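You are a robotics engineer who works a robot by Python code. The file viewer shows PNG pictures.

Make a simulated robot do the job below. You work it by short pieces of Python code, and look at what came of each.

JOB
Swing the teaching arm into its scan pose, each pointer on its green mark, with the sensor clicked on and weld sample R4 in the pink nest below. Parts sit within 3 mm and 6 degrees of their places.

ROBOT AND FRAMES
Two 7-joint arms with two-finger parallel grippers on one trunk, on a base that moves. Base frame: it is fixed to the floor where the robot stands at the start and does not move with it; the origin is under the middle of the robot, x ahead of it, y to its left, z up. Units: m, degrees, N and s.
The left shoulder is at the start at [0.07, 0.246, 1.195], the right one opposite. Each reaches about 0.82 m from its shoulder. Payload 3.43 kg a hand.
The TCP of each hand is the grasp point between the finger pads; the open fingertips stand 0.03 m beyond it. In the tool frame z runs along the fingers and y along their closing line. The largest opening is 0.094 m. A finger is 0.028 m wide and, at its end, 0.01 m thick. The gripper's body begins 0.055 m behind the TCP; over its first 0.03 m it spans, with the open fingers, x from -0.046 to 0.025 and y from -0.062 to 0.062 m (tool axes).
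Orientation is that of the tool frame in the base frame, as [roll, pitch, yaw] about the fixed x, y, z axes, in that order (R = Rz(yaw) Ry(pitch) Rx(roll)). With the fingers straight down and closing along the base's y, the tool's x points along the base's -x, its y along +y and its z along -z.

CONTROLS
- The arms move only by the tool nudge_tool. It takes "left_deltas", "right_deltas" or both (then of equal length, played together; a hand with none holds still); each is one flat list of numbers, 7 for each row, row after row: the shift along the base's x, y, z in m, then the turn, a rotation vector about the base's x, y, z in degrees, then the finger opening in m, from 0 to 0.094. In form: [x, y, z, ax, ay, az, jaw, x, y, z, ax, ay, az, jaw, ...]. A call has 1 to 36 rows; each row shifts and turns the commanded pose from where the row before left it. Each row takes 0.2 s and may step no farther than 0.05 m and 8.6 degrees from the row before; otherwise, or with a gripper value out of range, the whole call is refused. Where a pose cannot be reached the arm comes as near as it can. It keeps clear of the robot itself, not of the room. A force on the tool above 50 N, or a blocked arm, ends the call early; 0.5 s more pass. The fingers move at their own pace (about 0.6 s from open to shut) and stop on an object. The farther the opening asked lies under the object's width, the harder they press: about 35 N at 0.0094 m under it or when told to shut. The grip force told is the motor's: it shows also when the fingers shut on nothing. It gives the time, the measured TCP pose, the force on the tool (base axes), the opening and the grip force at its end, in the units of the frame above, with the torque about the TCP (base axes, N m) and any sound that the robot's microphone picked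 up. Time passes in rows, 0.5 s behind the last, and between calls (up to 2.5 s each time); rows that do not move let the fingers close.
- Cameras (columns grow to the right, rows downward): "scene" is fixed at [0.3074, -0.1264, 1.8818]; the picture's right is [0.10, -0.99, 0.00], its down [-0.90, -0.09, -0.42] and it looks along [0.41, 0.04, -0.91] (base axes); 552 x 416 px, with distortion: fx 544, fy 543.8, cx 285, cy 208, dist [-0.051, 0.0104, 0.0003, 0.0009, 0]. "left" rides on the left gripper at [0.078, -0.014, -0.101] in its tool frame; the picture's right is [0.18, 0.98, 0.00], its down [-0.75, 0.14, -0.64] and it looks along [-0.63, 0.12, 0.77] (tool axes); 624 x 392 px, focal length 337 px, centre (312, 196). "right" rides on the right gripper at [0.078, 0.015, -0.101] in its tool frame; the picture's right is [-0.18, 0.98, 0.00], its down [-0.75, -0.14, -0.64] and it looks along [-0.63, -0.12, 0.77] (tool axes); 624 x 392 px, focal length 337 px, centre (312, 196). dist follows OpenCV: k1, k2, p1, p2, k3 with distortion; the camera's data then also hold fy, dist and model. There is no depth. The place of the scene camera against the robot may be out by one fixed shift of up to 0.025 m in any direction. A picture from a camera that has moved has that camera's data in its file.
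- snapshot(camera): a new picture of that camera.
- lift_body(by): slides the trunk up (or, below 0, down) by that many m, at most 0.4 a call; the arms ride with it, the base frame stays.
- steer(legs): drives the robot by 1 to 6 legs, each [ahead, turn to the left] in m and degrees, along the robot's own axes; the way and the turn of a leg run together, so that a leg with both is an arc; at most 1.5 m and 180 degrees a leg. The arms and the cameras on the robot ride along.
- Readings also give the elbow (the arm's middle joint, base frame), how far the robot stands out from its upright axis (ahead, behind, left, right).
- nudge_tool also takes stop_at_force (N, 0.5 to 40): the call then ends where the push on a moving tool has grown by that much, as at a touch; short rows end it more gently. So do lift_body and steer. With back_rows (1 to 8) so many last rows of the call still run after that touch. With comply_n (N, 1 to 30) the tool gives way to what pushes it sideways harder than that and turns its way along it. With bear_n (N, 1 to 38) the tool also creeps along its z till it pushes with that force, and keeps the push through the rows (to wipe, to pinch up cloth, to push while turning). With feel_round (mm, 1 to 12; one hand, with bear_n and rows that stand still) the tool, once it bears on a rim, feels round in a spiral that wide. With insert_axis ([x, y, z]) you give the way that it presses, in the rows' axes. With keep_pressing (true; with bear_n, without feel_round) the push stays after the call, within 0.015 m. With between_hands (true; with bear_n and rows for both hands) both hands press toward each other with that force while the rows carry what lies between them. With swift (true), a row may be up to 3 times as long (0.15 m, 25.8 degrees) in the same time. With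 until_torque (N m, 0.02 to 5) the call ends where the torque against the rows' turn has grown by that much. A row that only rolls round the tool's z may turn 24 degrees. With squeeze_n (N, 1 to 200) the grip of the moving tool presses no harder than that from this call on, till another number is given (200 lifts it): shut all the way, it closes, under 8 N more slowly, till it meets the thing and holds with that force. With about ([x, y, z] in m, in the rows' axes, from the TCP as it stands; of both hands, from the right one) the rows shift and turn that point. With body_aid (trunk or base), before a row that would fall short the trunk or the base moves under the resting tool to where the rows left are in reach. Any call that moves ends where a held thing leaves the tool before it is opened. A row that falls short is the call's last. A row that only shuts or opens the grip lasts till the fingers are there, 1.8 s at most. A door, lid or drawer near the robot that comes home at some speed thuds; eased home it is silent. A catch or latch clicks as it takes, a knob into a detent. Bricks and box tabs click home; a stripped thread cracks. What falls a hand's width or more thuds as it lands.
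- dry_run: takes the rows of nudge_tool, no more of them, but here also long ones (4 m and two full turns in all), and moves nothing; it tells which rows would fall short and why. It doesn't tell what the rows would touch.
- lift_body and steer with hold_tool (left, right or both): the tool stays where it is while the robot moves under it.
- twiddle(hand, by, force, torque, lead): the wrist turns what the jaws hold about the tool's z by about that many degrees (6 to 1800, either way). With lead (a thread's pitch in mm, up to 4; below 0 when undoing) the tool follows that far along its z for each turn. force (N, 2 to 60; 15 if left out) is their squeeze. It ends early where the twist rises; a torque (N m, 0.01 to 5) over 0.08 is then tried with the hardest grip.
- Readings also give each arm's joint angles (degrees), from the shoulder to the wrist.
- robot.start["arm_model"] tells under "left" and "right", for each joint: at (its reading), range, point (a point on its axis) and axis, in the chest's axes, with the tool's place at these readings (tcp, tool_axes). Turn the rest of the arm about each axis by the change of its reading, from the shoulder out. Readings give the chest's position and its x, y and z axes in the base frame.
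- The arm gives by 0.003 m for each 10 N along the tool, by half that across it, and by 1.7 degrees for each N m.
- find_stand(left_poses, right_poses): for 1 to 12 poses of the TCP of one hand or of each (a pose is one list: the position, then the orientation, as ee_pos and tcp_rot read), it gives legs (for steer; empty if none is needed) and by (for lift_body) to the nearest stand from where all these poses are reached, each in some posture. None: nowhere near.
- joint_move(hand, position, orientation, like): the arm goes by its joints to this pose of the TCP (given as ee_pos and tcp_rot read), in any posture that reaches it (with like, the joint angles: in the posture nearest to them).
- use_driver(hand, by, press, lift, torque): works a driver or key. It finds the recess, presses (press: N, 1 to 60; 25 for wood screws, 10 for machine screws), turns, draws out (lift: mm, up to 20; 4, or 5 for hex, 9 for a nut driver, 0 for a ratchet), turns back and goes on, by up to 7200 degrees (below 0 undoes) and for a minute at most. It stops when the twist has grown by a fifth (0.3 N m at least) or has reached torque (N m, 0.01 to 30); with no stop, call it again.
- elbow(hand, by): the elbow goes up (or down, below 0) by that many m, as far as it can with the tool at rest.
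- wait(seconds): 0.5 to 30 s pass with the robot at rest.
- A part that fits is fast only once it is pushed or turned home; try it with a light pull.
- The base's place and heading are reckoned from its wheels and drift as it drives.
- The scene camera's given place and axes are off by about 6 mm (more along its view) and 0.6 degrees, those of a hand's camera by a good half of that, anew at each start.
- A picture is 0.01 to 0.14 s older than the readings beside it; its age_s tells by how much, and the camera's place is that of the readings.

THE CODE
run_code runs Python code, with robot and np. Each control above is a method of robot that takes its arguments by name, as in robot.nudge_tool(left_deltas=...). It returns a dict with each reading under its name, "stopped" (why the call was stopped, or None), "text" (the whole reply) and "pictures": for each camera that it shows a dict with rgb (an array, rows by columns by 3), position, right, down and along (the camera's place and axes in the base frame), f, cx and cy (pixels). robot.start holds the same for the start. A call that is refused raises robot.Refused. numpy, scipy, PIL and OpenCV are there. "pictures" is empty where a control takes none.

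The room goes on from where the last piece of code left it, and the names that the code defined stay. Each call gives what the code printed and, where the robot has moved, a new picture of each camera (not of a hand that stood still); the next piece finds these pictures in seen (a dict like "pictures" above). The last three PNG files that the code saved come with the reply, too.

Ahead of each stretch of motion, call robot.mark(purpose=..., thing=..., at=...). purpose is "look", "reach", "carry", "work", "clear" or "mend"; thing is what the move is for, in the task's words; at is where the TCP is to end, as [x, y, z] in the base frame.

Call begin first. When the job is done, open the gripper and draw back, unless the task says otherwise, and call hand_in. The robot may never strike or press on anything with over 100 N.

Request:
begin()

```text
The code runs in /workdir/runs/start0.
clock: 0.0
left_ee_pos: [0.4807, 0.0962, 1.1571]
left_tcp_rot: [180.0, 0.0, -180.0]
left_contact_force: [-0.1, -0.1, -0.1]
left_ft_torque: [-0.01, -0.02, 0.03]
left_width: 0.094
left_grasp_force: 0.0
left_joint angles: [151.7, 14.0, 38.0, 96.2, -5.1, -83.5, 65.2]
left_elbow: [0.2256, 0.2994, 1.4386]
right_ee_pos: [0.3399, -0.2544, 1.1518]
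right_tcp_rot: [179.8, 0.1, -179.9]
right_contact_force: [0.2, 0.3, -0.9]
right_ft_torque: [-0.03, -0.02, 0.02]
right_width: 0.0939
right_grasp_force: 0.0
right_joint angles: [169.6, 66.9, 36.3, 132.9, -20.7, -111.2, 88.8]
right_elbow: [0.1181, -0.5075, 1.3179]
trunk travel left (down, up): [-0.775, 0.065]
robot x, y, heading: [-0.0029, 0.0034, 0.3]
stands out: [0.537, 0.272, 0.37, 0.582]
chest position: [0.0007, 0.0009, 1.1952]
chest axes: [[1.0, 0.0, -0.0001], [0.0, 1.0, 0.0001], [0.0001, -0.0001, 1.0]]
at 0 s; pictures: scene, right, left
```

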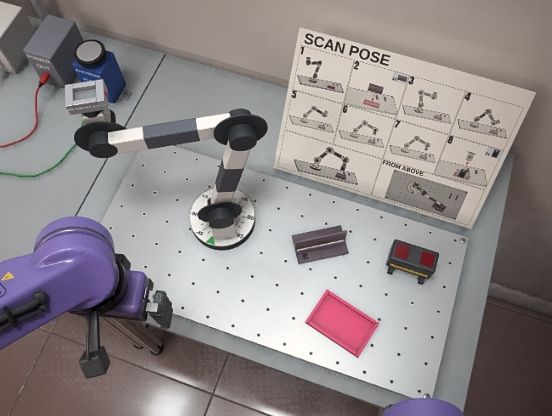

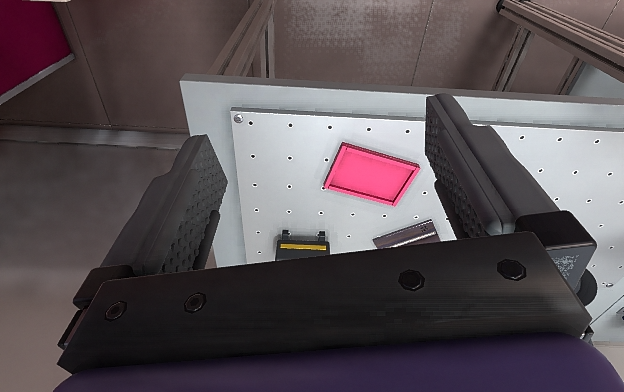

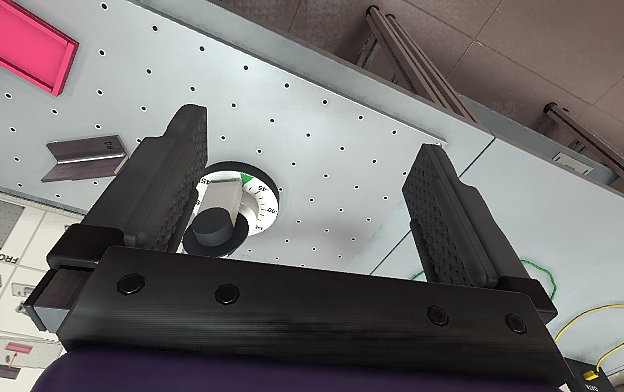

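```python
from PIL import Image
import cv2, pprint
S=robot.start
print(S.keys())
for k,v in S['pictures'].items():
    print(k,{a:(b if a!='rgb' else b.shape) for a,b in v.items()})
pprint.pprint(S['arm_model'])
def crop(pic,box,sc,name):
    im=Image.fromarray(pic['rgb'] if isinstance(pic,dict) else pic).crop(box)
    im=im.resize((int(im.width*sc),int(im.height*sc)),Image.LANCZOS); im.save(name); return im
sc=S['pictures']['scene']
crop(sc,(265,15,545,240),5,'card.png')
crop(sc,(50,30,290,270),5,'arm.png')
crop(sc,(280,210,460,370),7,'parts.png')
```

```text
dict_keys(['stopped', 'text', 'clock', 'left_ee_pos', 'left_tcp_rot', 'left_contact_force', 'left_ft_torque', 'left_width', 'left_grasp_force', 'left_joint angles', 'left_elbow', 'right_ee_pos', 'right_tcp_rot', 'right_contact_force', 'right_ft_torque', 'right_width', 'right_grasp_force', 'right_joint angles', 'right_elbow', 'trunk travel left (down, up)', 'robot x, y, heading', 'stands out', 'chest position', 'chest axes', 'pictures', 'arm_model'])
scene {'position': array([ 0.3074, -0.1264,  1.8818]), 'right': array([ 0.1018, -0.9948,  0.    ]), 'down': array([-0.9048, -0.0926, -0.4156]), 'along': array([ 0.4134,  0.0423, -0.9096]), 'f': 544.0, 'cx': 285.0, 'cy': 208.0, 'fy': 543.8, 'dist': array([-0.051 ,  0.0104,  0.0003,  0.0009,  0.    ]), 'model': 'radial', 'age_s': 0.047, 'rgb': (416, 552, 3)}
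right {'position': array([ 0.261 , -0.2397,  1.2536]), 'right': array([0.1819, 0.9834, 0.0024]), 'down': array([ 0.7521, -0.1406,  0.6439]), 'along': array([ 0.6335, -0.1153, -0.7651]), 'f': 336.6, 'cx': 312.0, 'cy': 196.0, 'age_s': 0.04, 'rgb': (392, 624, 3)}
left {'position': array([0.4   , 0.0806, 1.2599]), 'right': array([-0.1843,  0.9829,  0.0015]), 'down': array([0.7534, 0.1404, 0.6424]), 'along': array([ 0.6311,  0.1196, -0.7663]), 'f': 336.6, 'cx': 312.0, 'cy': 196.0, 'age_s': 0.02, 'rgb': (392, 624, 3)}
{'left': {'at': [151.7, 13.96, 37.96, 96.24, -5.11, -83.51, 65.19],
          'axis': [[0.0, -1.0, 0.0001],
                   [-0.8805, 0.0001, 0.474],
                   [-0.46, -0.2413, -0.8545],
                   [0.4515, 0.7651, -0.4591],
                   [-0.7101, 0.6196, 0.3344],
                   [-0.7862, -0.3635, 0.4997],
                   [-0.0006, 0.0001, 1.0]],
          'point': [[0.0699, 0.1772, 0.0001],
                    [0.0699, 0.2464, 0.0001],
                    [0.1098, 0.2674, 0.0743],
                    [0.2257, 0.2986, 0.2403],
                    [0.3177, 0.2374, 0.2289],
                    [0.4792, 0.0965, 0.1528],
                    [0.4793, 0.0965, 0.0978]],
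          'range': [[-66.0, 170.0],
                    [-23.0, 147.0],
                    [-147.0, 147.0],
                    [2.0, 144.0],
                    [-164.0, 164.0],
                    [-164.0, 164.0],
                    [-172.0, 172.0]],
          'slides': [False, False, False, False, False, False, False],
          'tcp': [0.4794, 0.0965, -0.0372],
          'tool_axes': [[-1.0, -0.0002, -0.0006],
                        [-0.0002, 1.0, -0.0001],
                        [0.0006, -0.0001, -1.0]]},
 'right': {'at': [169.6, 66.93, 36.27, 132.87, -20.68, -111.22, 88.83],
           'axis': [[0.0, -1.0, 0.0001],
                    [0.9836, 0.0, -0.1804],
                    [0.0707, -0.92, 0.3856],
                    [-0.4481, 0.316, 0.8362],
                    [0.605, 0.7958, 0.0235],
                    [0.8669, -0.0159, -0.4982],
                    [0.0023, 0.0011, -1.0]],
           'point': [[0.0699, -0.1769, 0.0001],
                     [0.0699, -0.2462, 0.0001],
                     [0.076, -0.3261, 0.0336],
                     [0.1168, -0.5056, 0.1233],
                     [0.201, -0.4358, 0.1421],
                     [0.3387, -0.2548, 0.1474],
                     [0.3388, -0.2547, 0.0924]],
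           'range': [[-66.0, 170.0],
                     [-23.0, 147.0],
                     [-147.0, 147.0],
                     [2.0, 144.0],
                     [-164.0, 164.0],
                     [-164.0, 164.0],
                     [-172.0, 172.0]],
           'slides': [False, False, False, False, False, False, False],
           'tcp': [0.3391, -0.2546, -0.0426],
           'tool_axes': [[-1.0, -0.0015, -0.0023],
                         [-0.0015, 1.0, 0.0011],
                         [0.0023, 0.0011, -1.0]]}}
at 0 s; pictures: card.png, arm.png, parts.png
```

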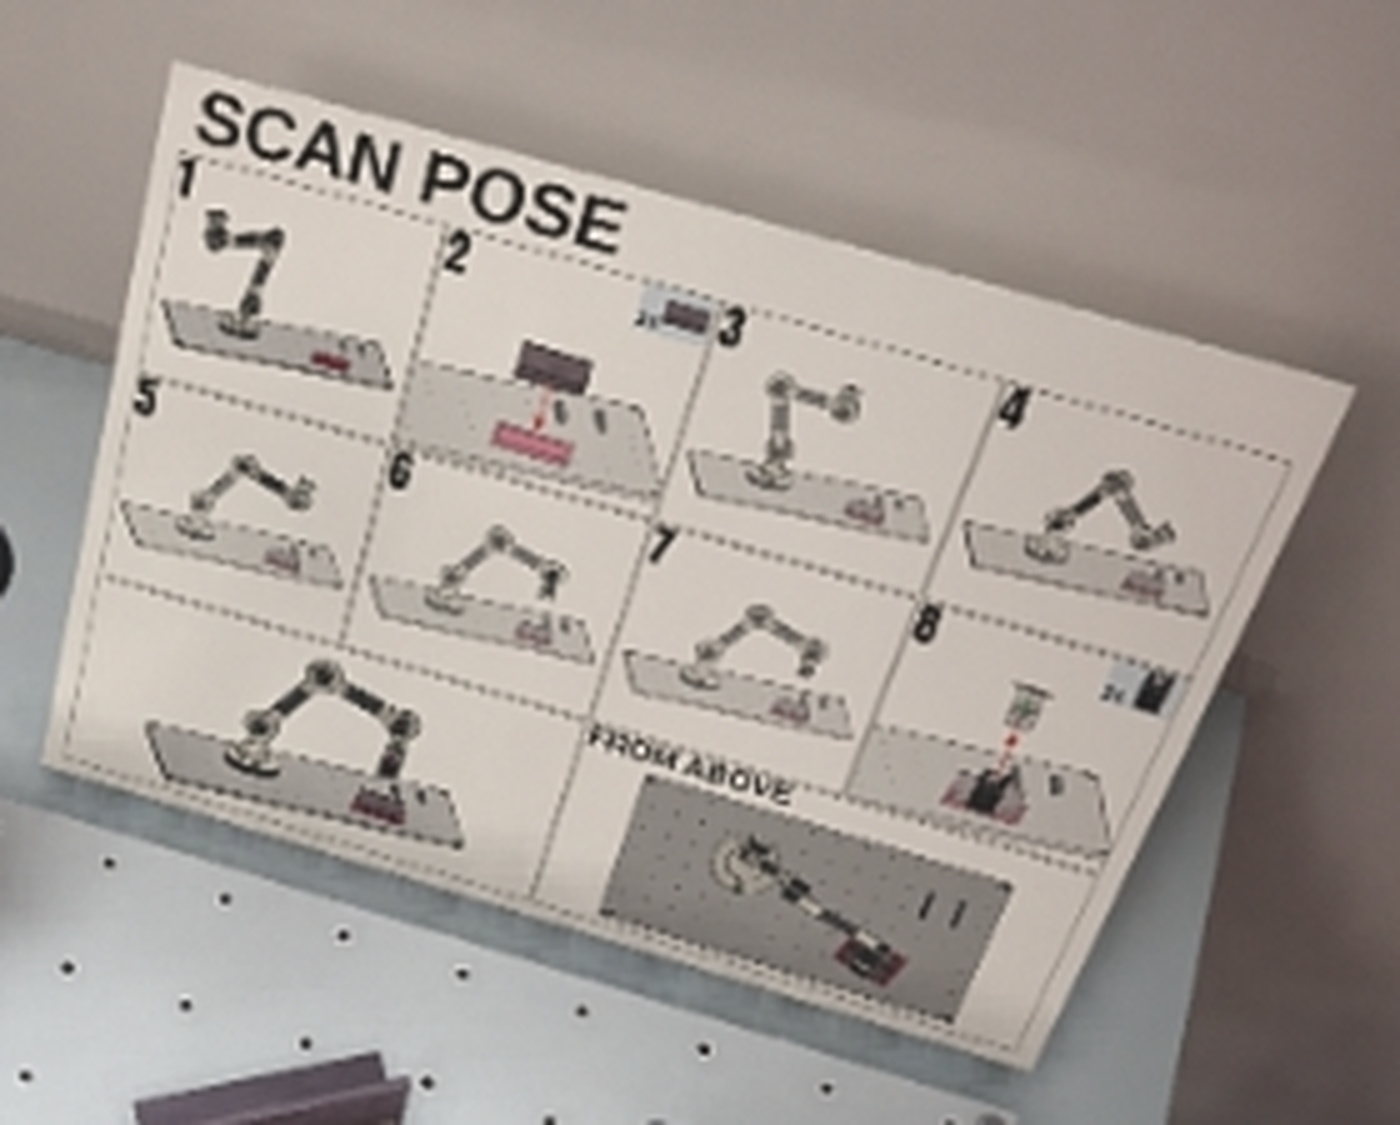

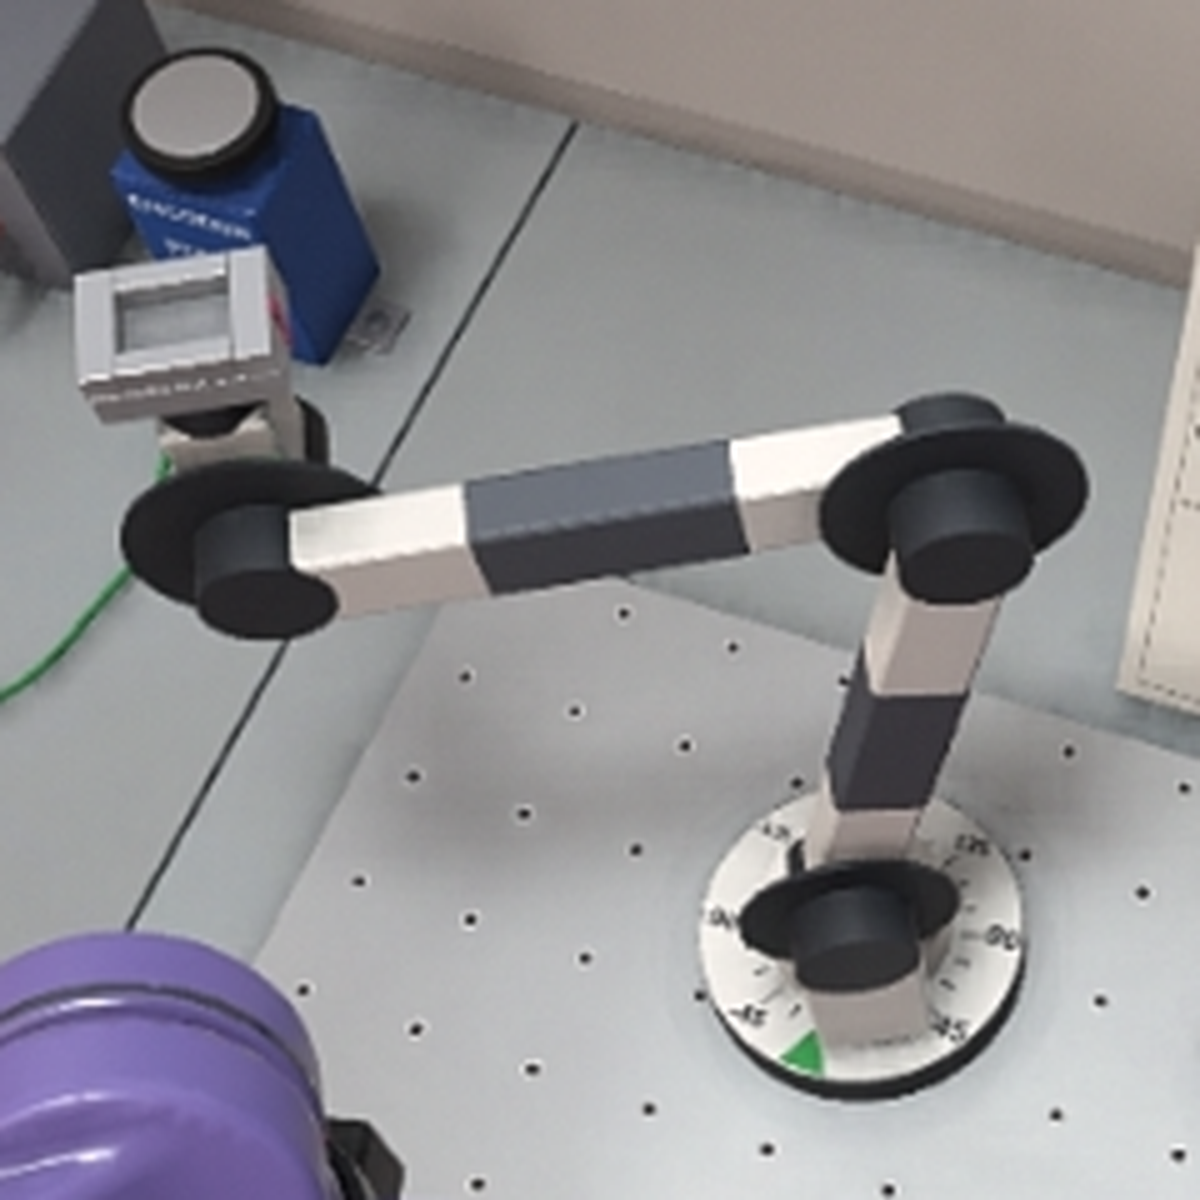

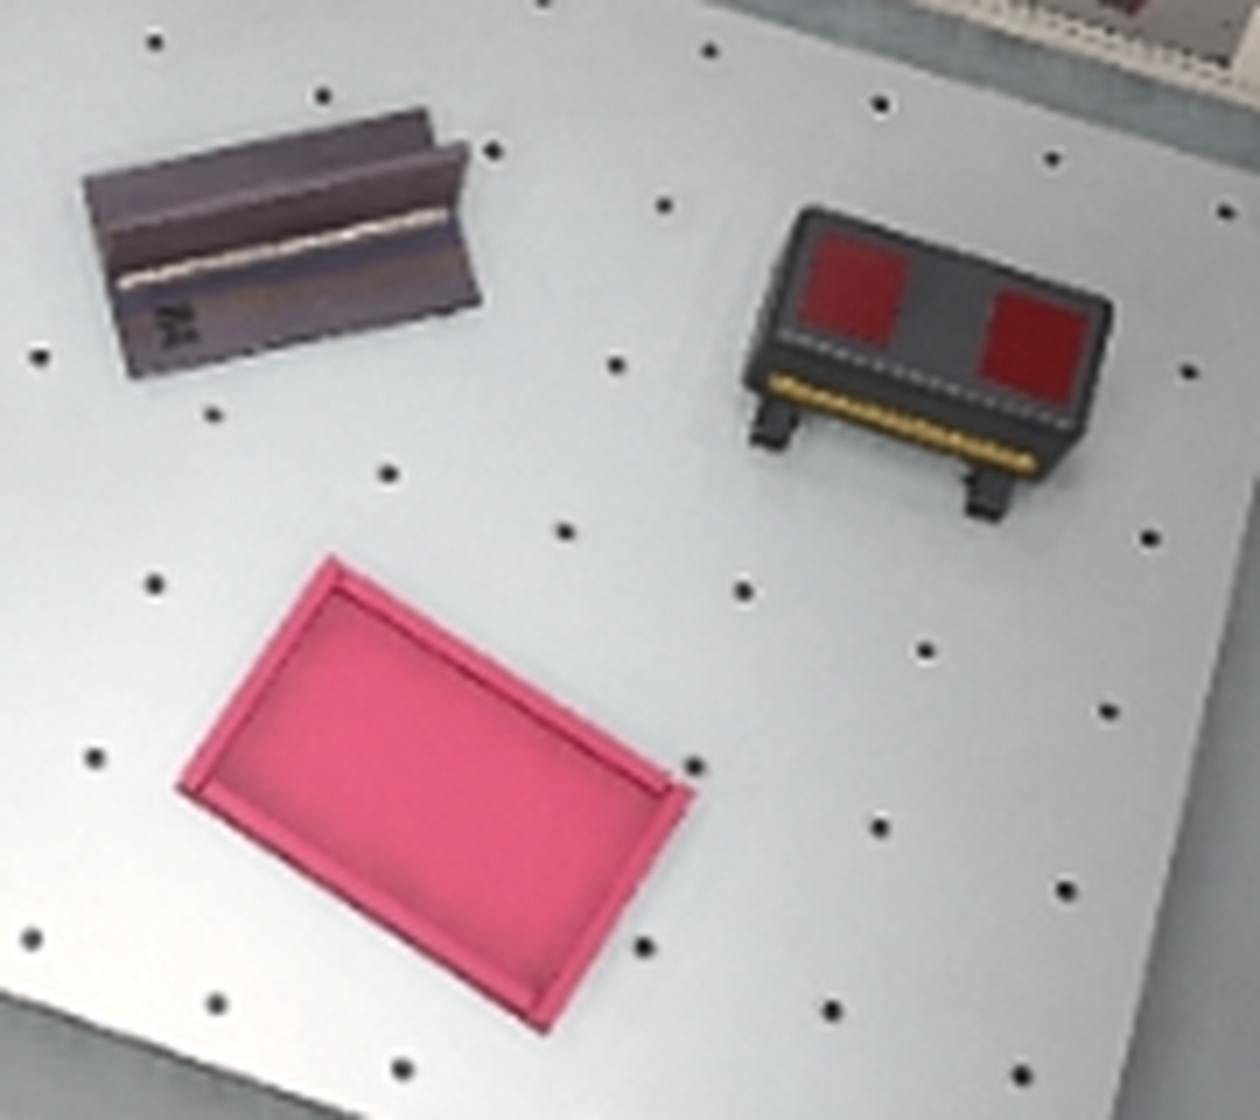

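```python
def snap(cam,n=1):
    ps=[]
    for i in range(n):
        r=robot.snapshot(camera=cam); ps.append(r['pictures'][cam])
    p=dict(ps[-1]); p['rgb']=np.clip(np.mean([q['rgb'].astype(float) for q in ps],0)+.5,0,255).astype(np.uint8)
    return p
sc0=snap('scene',8); L0=snap('left',4); R0=snap('right',4)
print(sc0['position'],L0['position'],R0['position'])
# rectify the card
src=np.float32([[265+175/5,15+62/5],[265+1358/5,15+385/5],[265+1030/5,15+1072/5],[265+45/5,15+765/5]])-0.5
dst=np.float32([[0,0],[1600,0],[1600,1200],[0,1200]])
H=cv2.getPerspectiveTransform(src,dst)
Image.fromarray(cv2.warpPerspective(sc0['rgb'],H,(1600,1200),flags=cv2.INTER_CUBIC)).save('card.png')
crop(L0,(0,0,624,392),2.5,'L.png');crop(R0,(150,50,624,300),3,'R.png')
```

```text
[ 0.3074 -0.1264  1.8818] [0.4    0.0806 1.2599] [ 0.261  -0.2397  1.2536]
at 0 s; pictures: card.png, L.png, R.png
```

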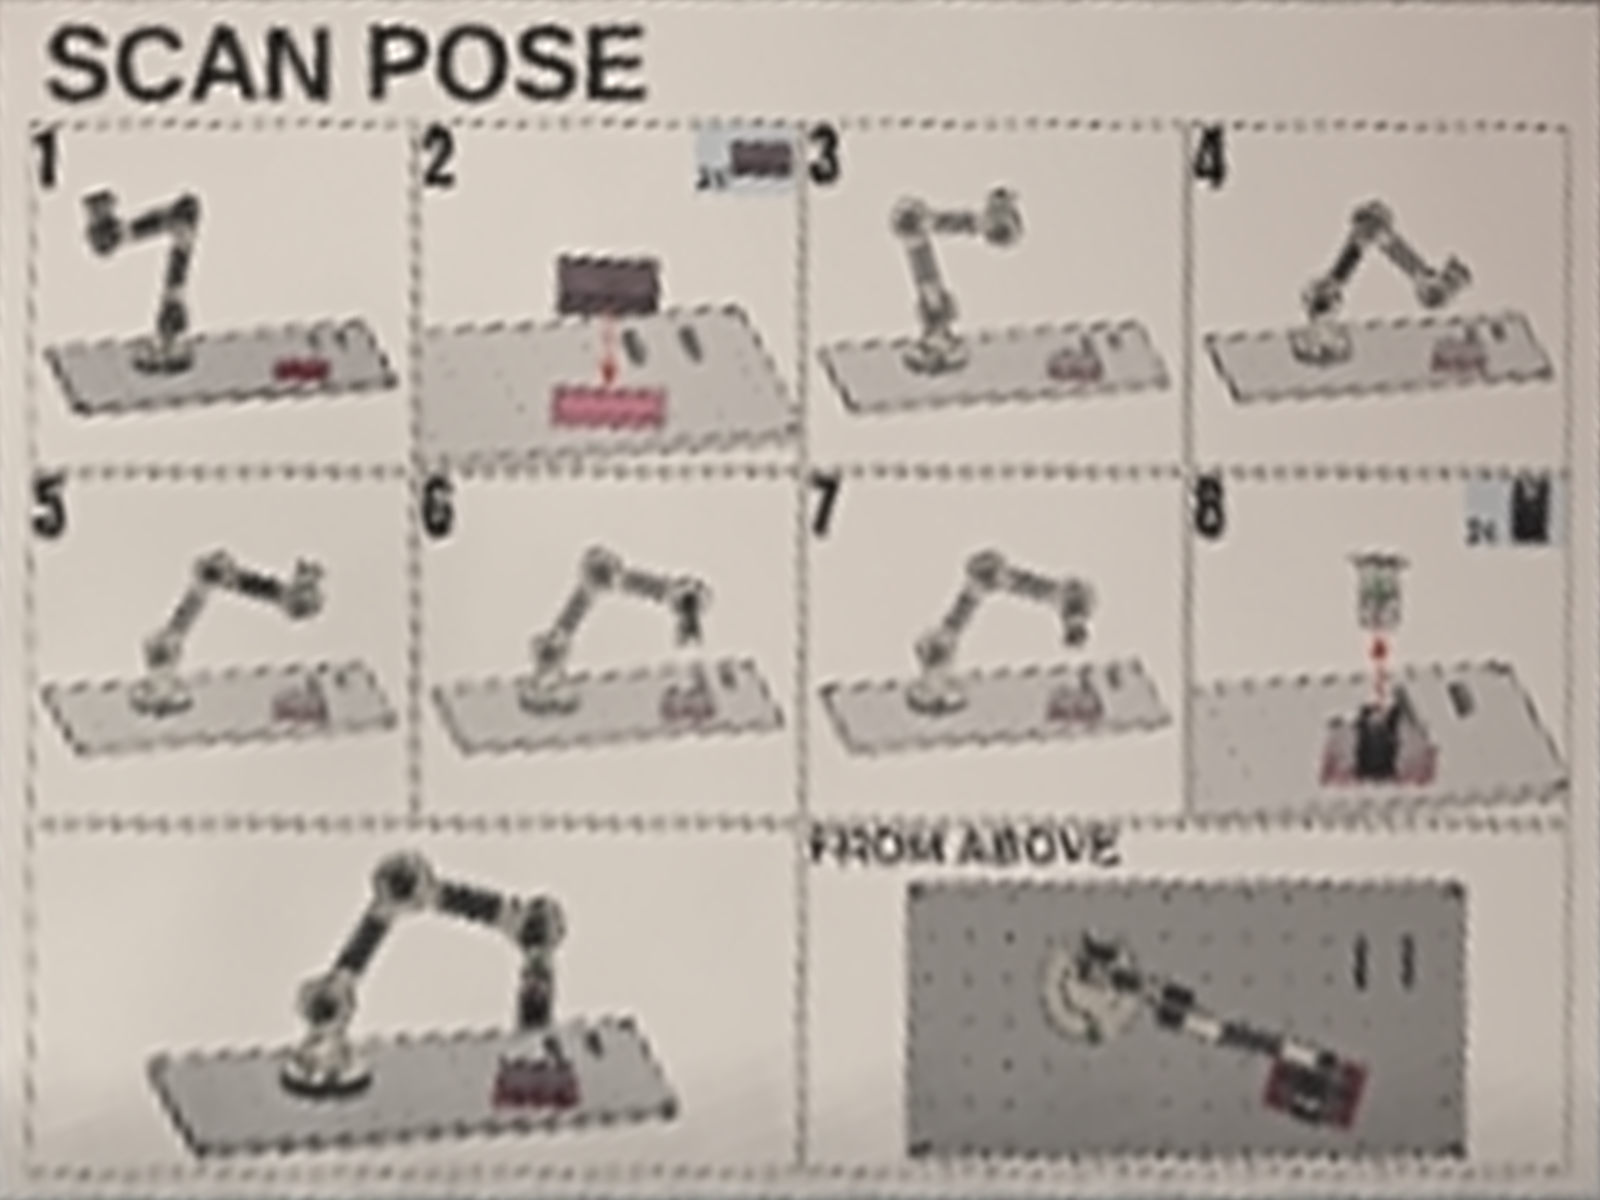

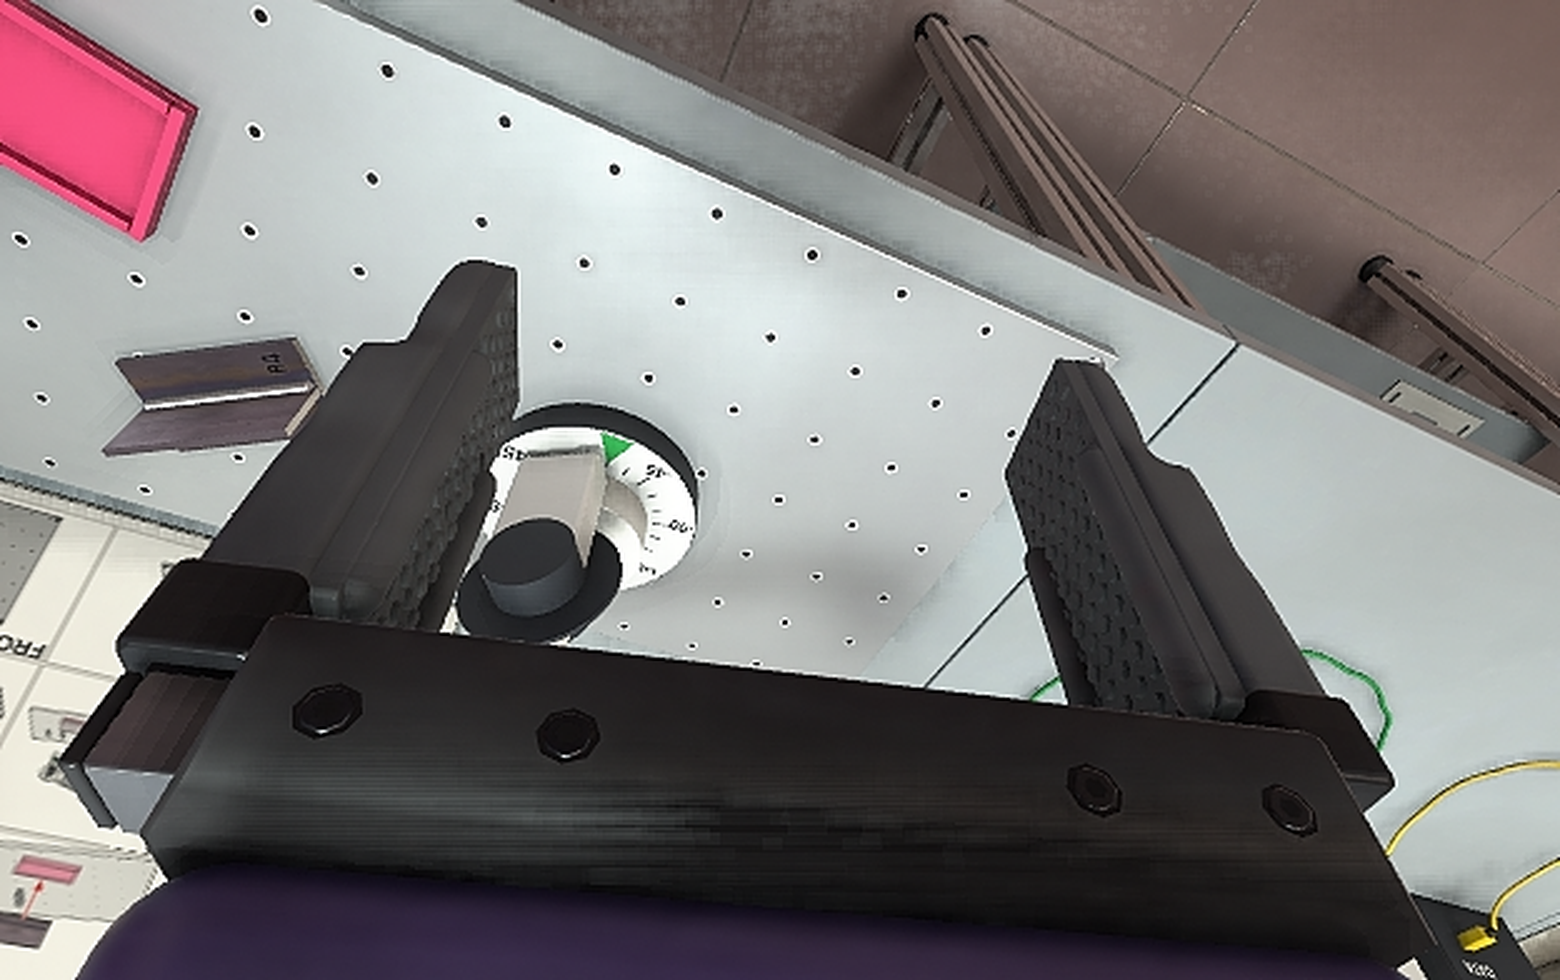

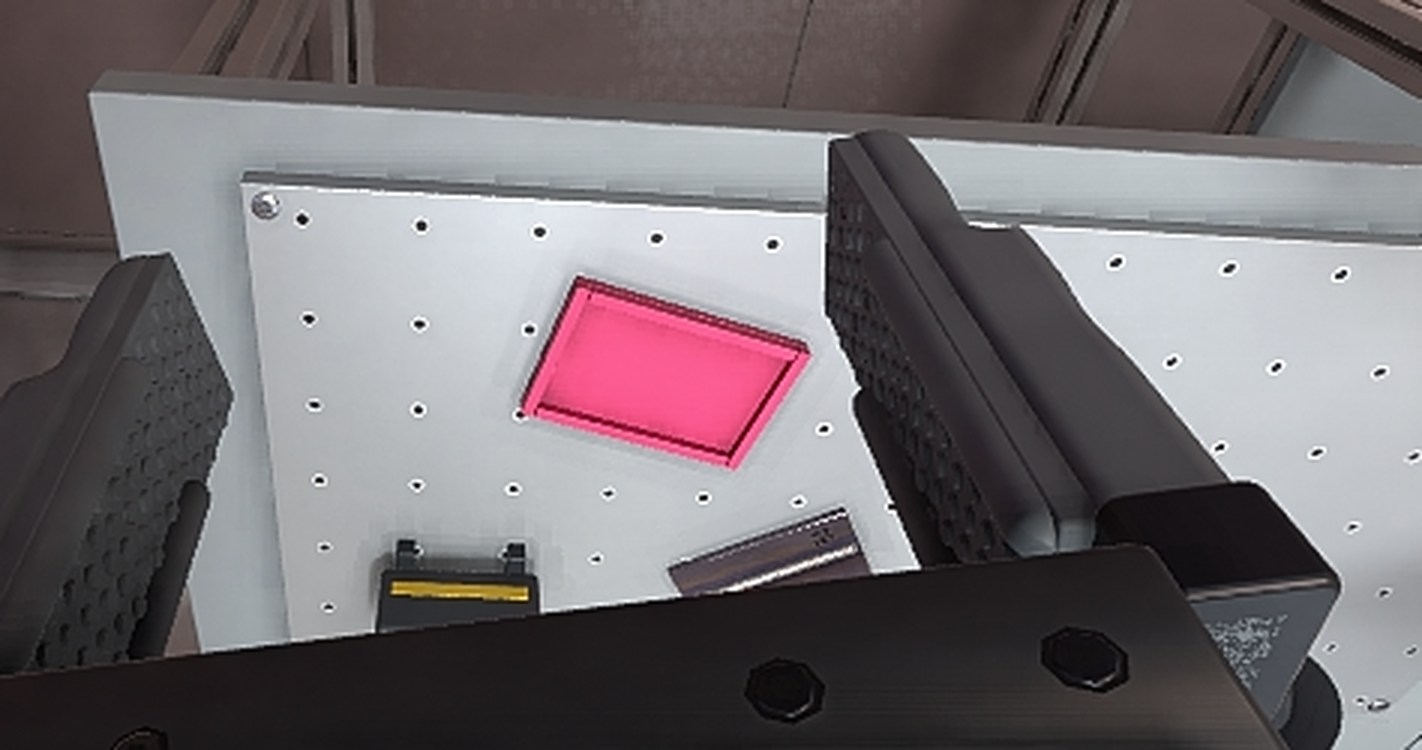

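```python
from scipy.spatial.transform import Rotation as Rot
from scipy.optimize import least_squares
from scipy import ndimage as ndi
from PIL import ImageDraw
np.set_printoptions(precision=4,suppress=True,linewidth=160)
def camR(c):
    M=np.array([c['right'],c['down'],c['along']],float); U,_,Vt=np.linalg.svd(M); return U@Vt
def proj(c,P):
    P=np.atleast_2d(P).astype(float); q=(P-c['position'])@camR(c).T
    x=q[:,0]/q[:,2];y=q[:,1]/q[:,2]
    if 'dist' in c:
        k1,k2,p1,p2,k3=c['dist']; r2=x*x+y*y; g=1+k1*r2+k2*r2**2+k3*r2**3
        x,y=x*g+2*p1*x*y+p2*(r2+2*x*x), y*g+p1*(r2+2*y*y)+2*p2*x*y
    return np.c_[c['f']*x+c['cx'],c.get('fy',c['f'])*y+c['cy']]
def ray(c,uv):
    uv=np.atleast_2d(uv).astype(float)
    K=np.array([[c['f'],0,c['cx']],[0,c.get('fy',c['f']),c['cy']],[0,0,1]])
    n=cv2.undistortPoints(uv[:,None,:],K,np.array(c.get('dist',np.zeros(5)),float))[:,0,:]
    d=np.c_[n,np.ones(len(n))]@camR(c); return d/np.linalg.norm(d,axis=1)[:,None]
def onz(c,uv,z):
    d=ray(c,uv); t=(z-c['position'][2])/d[:,2]; return c['position']+d*t[:,None]
def tri(obs):
    A=np.zeros((3,3));b=np.zeros(3)
    for c,uv in obs:
        d=ray(c,uv)[0];M=np.eye(3)-np.outer(d,d);A+=M;b+=M@c['position']
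    P=np.linalg.solve(A,b); return P,[np.round(proj(c,P)[0]-uv,1) for c,uv in obs]
def holes(c,thr=35,amax=40,bgmin=120):
    g=c['rgb'].astype(float).mean(2); bg=ndi.median_filter(g,13); d=bg-g
    lab,n=ndi.label((d>thr)&(bg>bgmin)); out=[]
    for i,s in enumerate(ndi.find_objects(lab)):
        m=lab[s]==i+1; h,w=m.shape
        if 2<=m.sum()<=amax and max(h,w)<=9 and max(h,w)<=2.5*min(h,w):
            y0,x0=s[0].start,s[1].start
            if y0<3 or x0<3 or s[0].stop>g.shape[0]-3 or s[1].stop>g.shape[1]-3: continue
            big=d[max(0,y0-4):s[0].stop+4,max(0,x0-4):s[1].stop+4]
            if (big>thr).sum()>m.sum(): continue
            W=np.clip(d[y0-1:s[0].stop+1,x0-1:s[1].stop+1]-10,0,None); cy,cx=ndi.center_of_mass(W)
            out.append([x0-1+cx,y0-1+cy])
    return np.array(out)
print(tri([(sc0,(280+332/7,210+555/7)),(R0,(150+735/3,50+468/3)),(L0,(143/2.5,240/2.5))]))
print(tri([(sc0,(280+180/7,210+788/7)),(R0,(150+808/3,50+350/3)),(L0,(197/2.5,110/2.5))]))
import matplotlib; matplotlib.use('Agg'); import matplotlib.pyplot as plt
plt.figure(figsize=(12,10))
for c,col in((sc0,'r'),(L0,'g'),(R0,'b')):
    h=holes(c);P=onz(c,h,0.86); plt.plot(-P[:,1],P[:,0],col+'.')
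plt.axis('equal');plt.xlim(-.4,.6);plt.ylim(.2,1);plt.grid();plt.savefig('h.png')
```

```text
(array([ 0.6053, -0.1774,  0.8884]), [array([ 0.6, -2.8]), array([1.4, 0.3]), array([-1.5, -5.5])])
(array([ 0.5418, -0.1424,  0.8839]), [array([ 0.8, -4.2]), array([ 1.9, -1. ]), array([-2.6, -7.2])])
Traceback (most recent call last):
  File "code3", line 43, in <module>
    import matplotlib; matplotlib.use('Agg'); import matplotlib.pyplot as plt
    ^^^^^^^^^^^^^^^^^
ModuleNotFoundError: No module named 'matplotlib'
at 0 s; pictures: none, as the robot has not moved
```

```python
_holes=holes
def holes(c,**k): return _holes(c,**k)+0.5
im=Image.new('RGB',(1400,1000),'white');D=ImageDraw.Draw(im)
for c,col in ((sc0,'red'),(L0,'green'),(R0,'blue')):
    h=holes(c);P=onz(c,h,0.875)
    for p in P:
        u=700-p[1]*1400;v=1000-(p[0]-.3)*1400;D.ellipse([u-3,v-3,u+3,v+3],fill=col)
im.save('h.png')
```

```text
at 0 s; pictures: h.png
```

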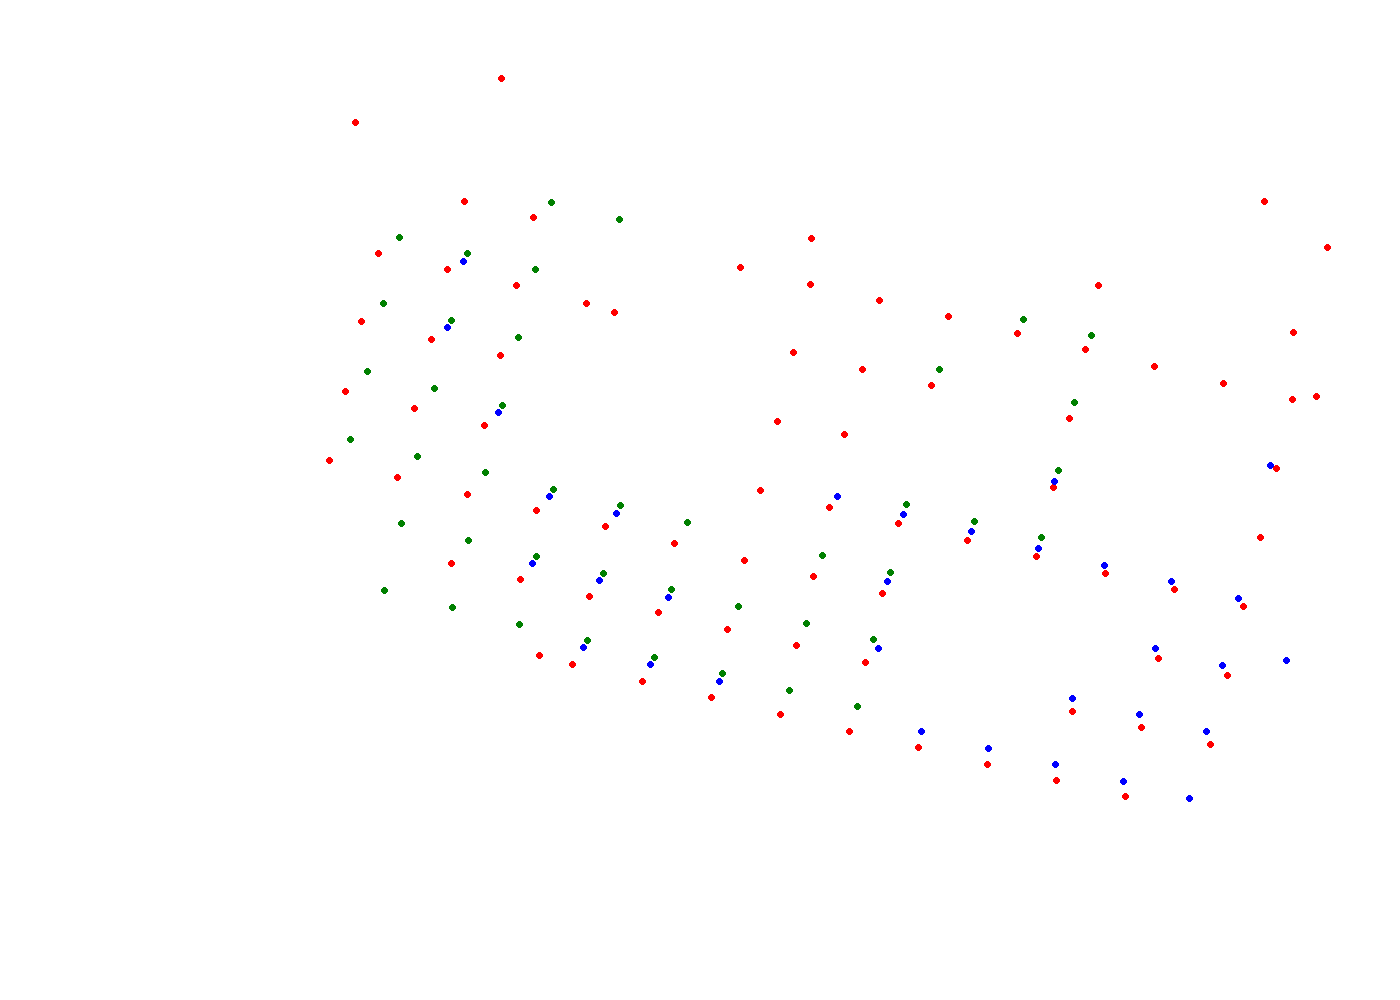

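```python
def corr(c,d):
    R=camR(c); o=dict(c); o['position']=c['position']+d[:3]@R
    R2=Rot.from_rotvec(np.radians(d[3:6])).as_matrix()@R
    o['right'],o['down'],o['along']=R2; return o
# board frame: origin at front-right hole, u = away from robot, v = to the left
B=np.array([0.3+(1000-798)/1400,(700-1189)/1400,0.873,-13.7,0.05])
def bpt(B,ij):
    a=np.radians(B[3]);ij=np.atleast_2d(ij)
    return np.c_[B[0]+B[4]*(ij[:,0]*np.cos(a)-ij[:,1]*np.sin(a)),B[1]+B[4]*(ij[:,0]*np.sin(a)+ij[:,1]*np.cos(a)),np.full(len(ij),B[2])]
def match(c,B,tol=0.25,**k):
    h=holes(c,**k);P=onz(c,h,B[2]);a=np.radians(B[3]);d=P[:,:2]-B[:2]
    ij=np.c_[d[:,0]*np.cos(a)+d[:,1]*np.sin(a),-d[:,0]*np.sin(a)+d[:,1]*np.cos(a)]/B[4]
    r=np.round(ij);ok=(np.abs(ij-r).max(1)<tol)&(r[:,0]>=0)&(r[:,0]<=6)&(r[:,1]>=0)&(r[:,1]<=13)
    return h[ok],r[ok]
CD={'scene':np.zeros(6),'left':np.zeros(6),'right':np.zeros(6)}
CD['scene'][:3]=camR(sc0)@np.array([0.008,-0.008,-0.02])
views=[('scene',sc0),('left',L0),('right',R0)]
def calib(views,tol=0.3,verbose=True):
    global B
    for it in range(3):
        M=[match(corr(c,CD[n]),B,tol if it==0 else 0.08) for n,c in views]
        def res(x):
            Bx=np.r_[x[:4],0.05];d={'scene':x[4:10],'left':x[10:16],'right':x[16:22]};r=[]
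            for (n,c),(h,ij) in zip(views,M):
                if len(h): r.append(((proj(corr(c,d[n]),bpt(Bx,ij))-h)/0.5).ravel())
            r+= [d['scene']/np.r_[[.02]*3,[.6]*3],d['left']/np.r_[[.003]*3,[.35]*3],d['right']/np.r_[[.003]*3,[.35]*3]]
            return np.concatenate(r)
        s=least_squares(res,np.r_[B[:4],CD['scene'],CD['left'],CD['right']],loss='soft_l1',x_scale='jac');x=s.x
        B=np.r_[x[:4],.05];CD['scene']=x[4:10];CD['left']=x[10:16];CD['right']=x[16:22]
    if verbose:
        print(B,CD)
        for (n,c),(h,ij) in zip(views,M):
            if len(h):
                e=proj(corr(c,CD[n]),bpt(B,ij))-h; print(n,len(h),np.sqrt((e**2).mean()).round(2),e.mean(0).round(2))
calib(views)
cs,cl,cr=corr(sc0,CD['scene']),corr(L0,CD['left']),corr(R0,CD['right'])
print(cs['position'])
print(tri([(cs,(280+332/7,210+555/7)),(cr,(150+735/3,50+468/3)),(cl,(143/2.5,240/2.5))]))
print(tri([(cs,(280+180/7,210+788/7)),(cr,(150+808/3,50+350/3)),(cl,(197/2.5,110/2.5))]))
crop(sc0,(285,215,355,275),16,'a.png');crop(L0,(35,125,140,195),12,'b.png');crop(R0,(365,210,450,260),12,'c.png')
```

```text
[  0.4492  -0.3557   0.8719 -13.7813   0.05  ] {'scene': array([ 0.0041, -0.0099,  0.0235,  0.0091, -0.2993, -0.2842]), 'left': array([ 0.0013, -0.001 , -0.0004, -0.0126,  0.0288,  0.0403]), 'right': array([-0.0008,  0.0012,  0.0003,  0.3314,  0.3265,  0.2257])}
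scene 68 0.15 [0.   0.01]
left 43 0.08 [-0.  0.]
right 31 0.09 [0. 0.]
[ 0.3265 -0.1285  1.8646]
(array([ 0.6156, -0.1825,  0.8805]), [array([-0.3,  0.1]), array([-0.3, -0.1]), array([-0.1,  0.3])])
(array([ 0.5515, -0.1468,  0.8754]), [array([-0.5, -0.4]), array([-0.2, -0.8]), array([-1. ,  0.3])])
at 0 s; pictures: a.png, b.png, c.png
```

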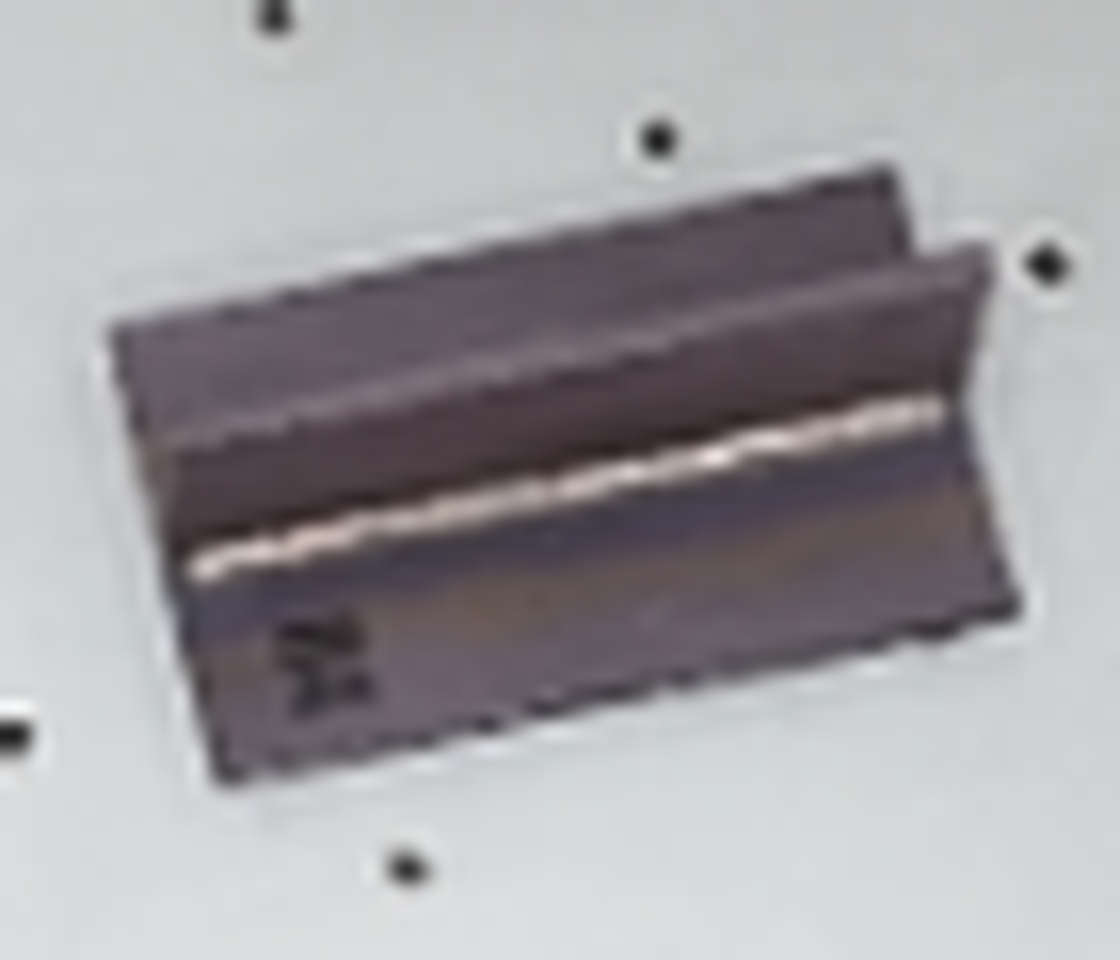

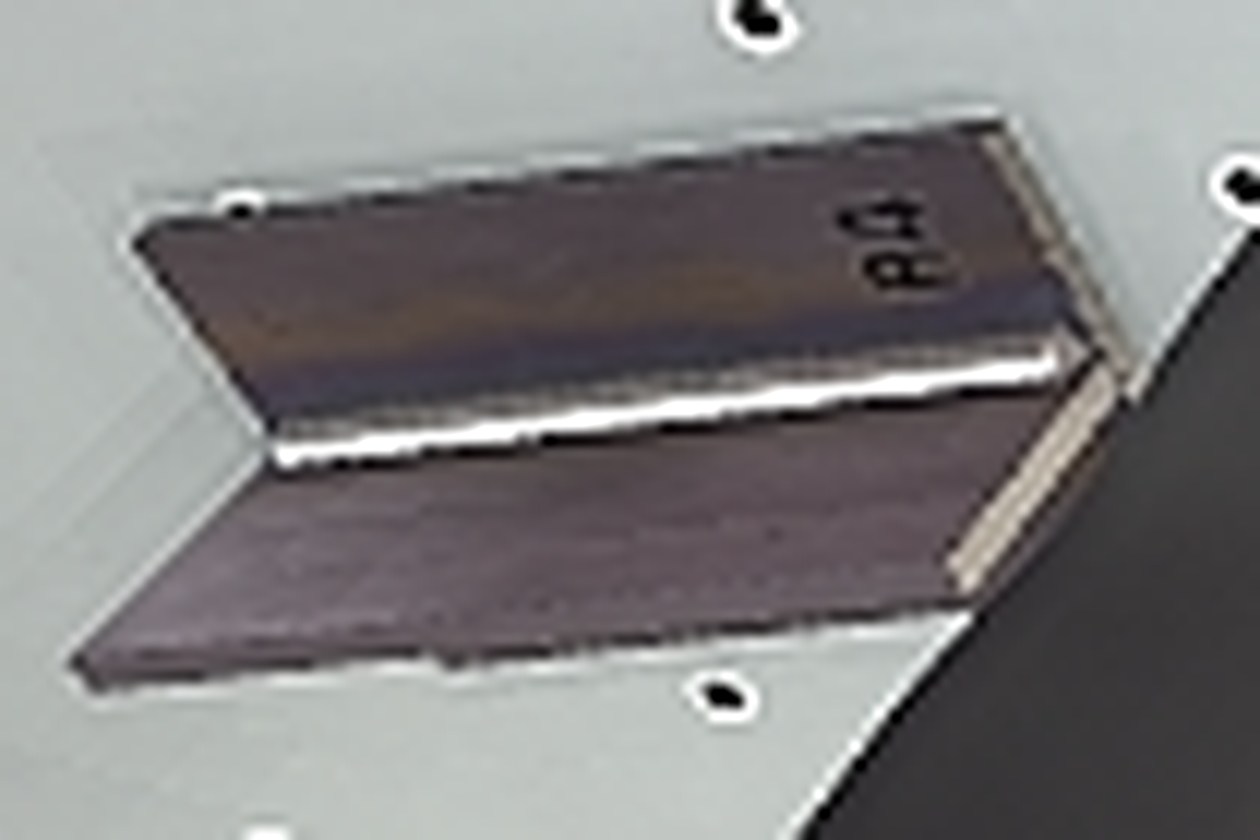

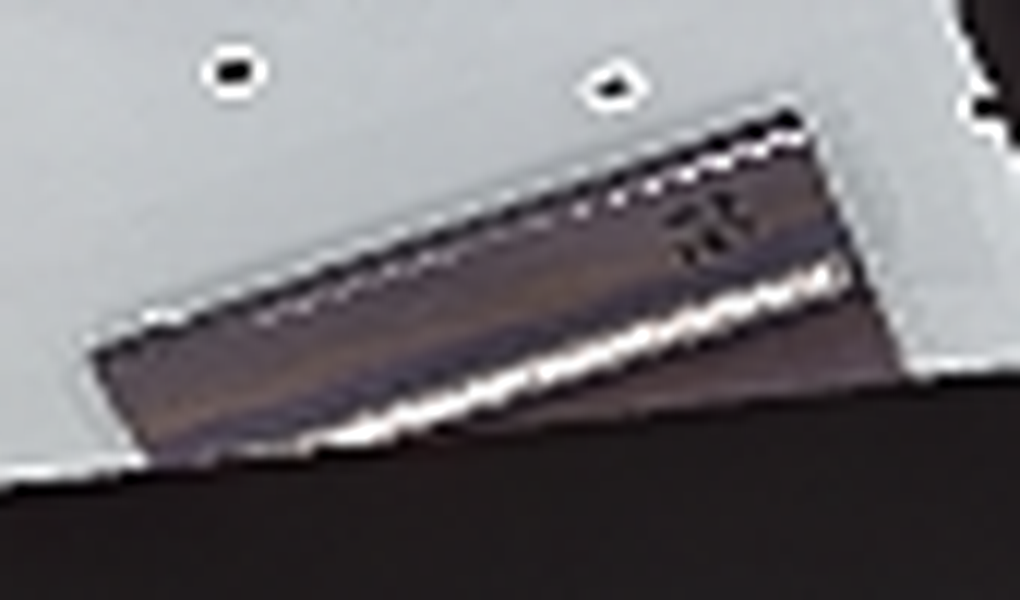

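```python
ZB=B[2]
A=lambda x,y:(285+x/16,215+y/16); Bq=lambda x,y:(35+x/12,125+y/12); C=lambda x,y:(365+x/12,210+y/12)
print('near-left bottom',tri([(cs,A(218,792)),(cl,Bq(1008,117)),(cr,C(797,108))]))
print('near-right bottom',tri([(cs,A(1024,620)),(cl,Bq(130,228)),(cr,C(85,352))]))
print('top right of web',tri([(cs,A(995,262)),(cl,Bq(70,670))]))
print('top left of web',tri([(cs,A(150,448)),(cl,Bq(960,590))]))
print('far',onz(cs,[A(105,322),A(893,160)],ZB+.003))
print('near',onz(cs,[A(218,792),A(1024,620)],ZB))
crop(sc0,(298,283,388,363),13,'a.png');crop(R0,(315,133,430,213),11,'b.png');crop(sc0,(378,230,448,292),16,'c.png')
```

```text
near-left bottom (array([ 0.6622, -0.125 ,  0.8717]), [array([-0.2, -0.1]), array([-0.2,  0.1]), array([-0.1, -0.1])])
near-right bottom (array([ 0.6923, -0.2205,  0.8737]), [array([0.1, 0.1]), array([ 0.4, -0.4]), array([-0. ,  0.4])])
top right of web (array([ 0.7207, -0.211 ,  0.9163]), [array([0.1, 0.1]), array([0.2, 0.2])])
top left of web (array([ 0.6872, -0.1136,  0.9207]), [array([-0.2, -0.4]), array([-0.4, -0.6])])
far [[ 0.7198 -0.1065  0.8749]
 [ 0.7506 -0.2013  0.8749]]
near [[ 0.662  -0.1254  0.8719]
 [ 0.6931 -0.2205  0.8719]]
at 0 s; pictures: a.png, b.png, c.png
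```

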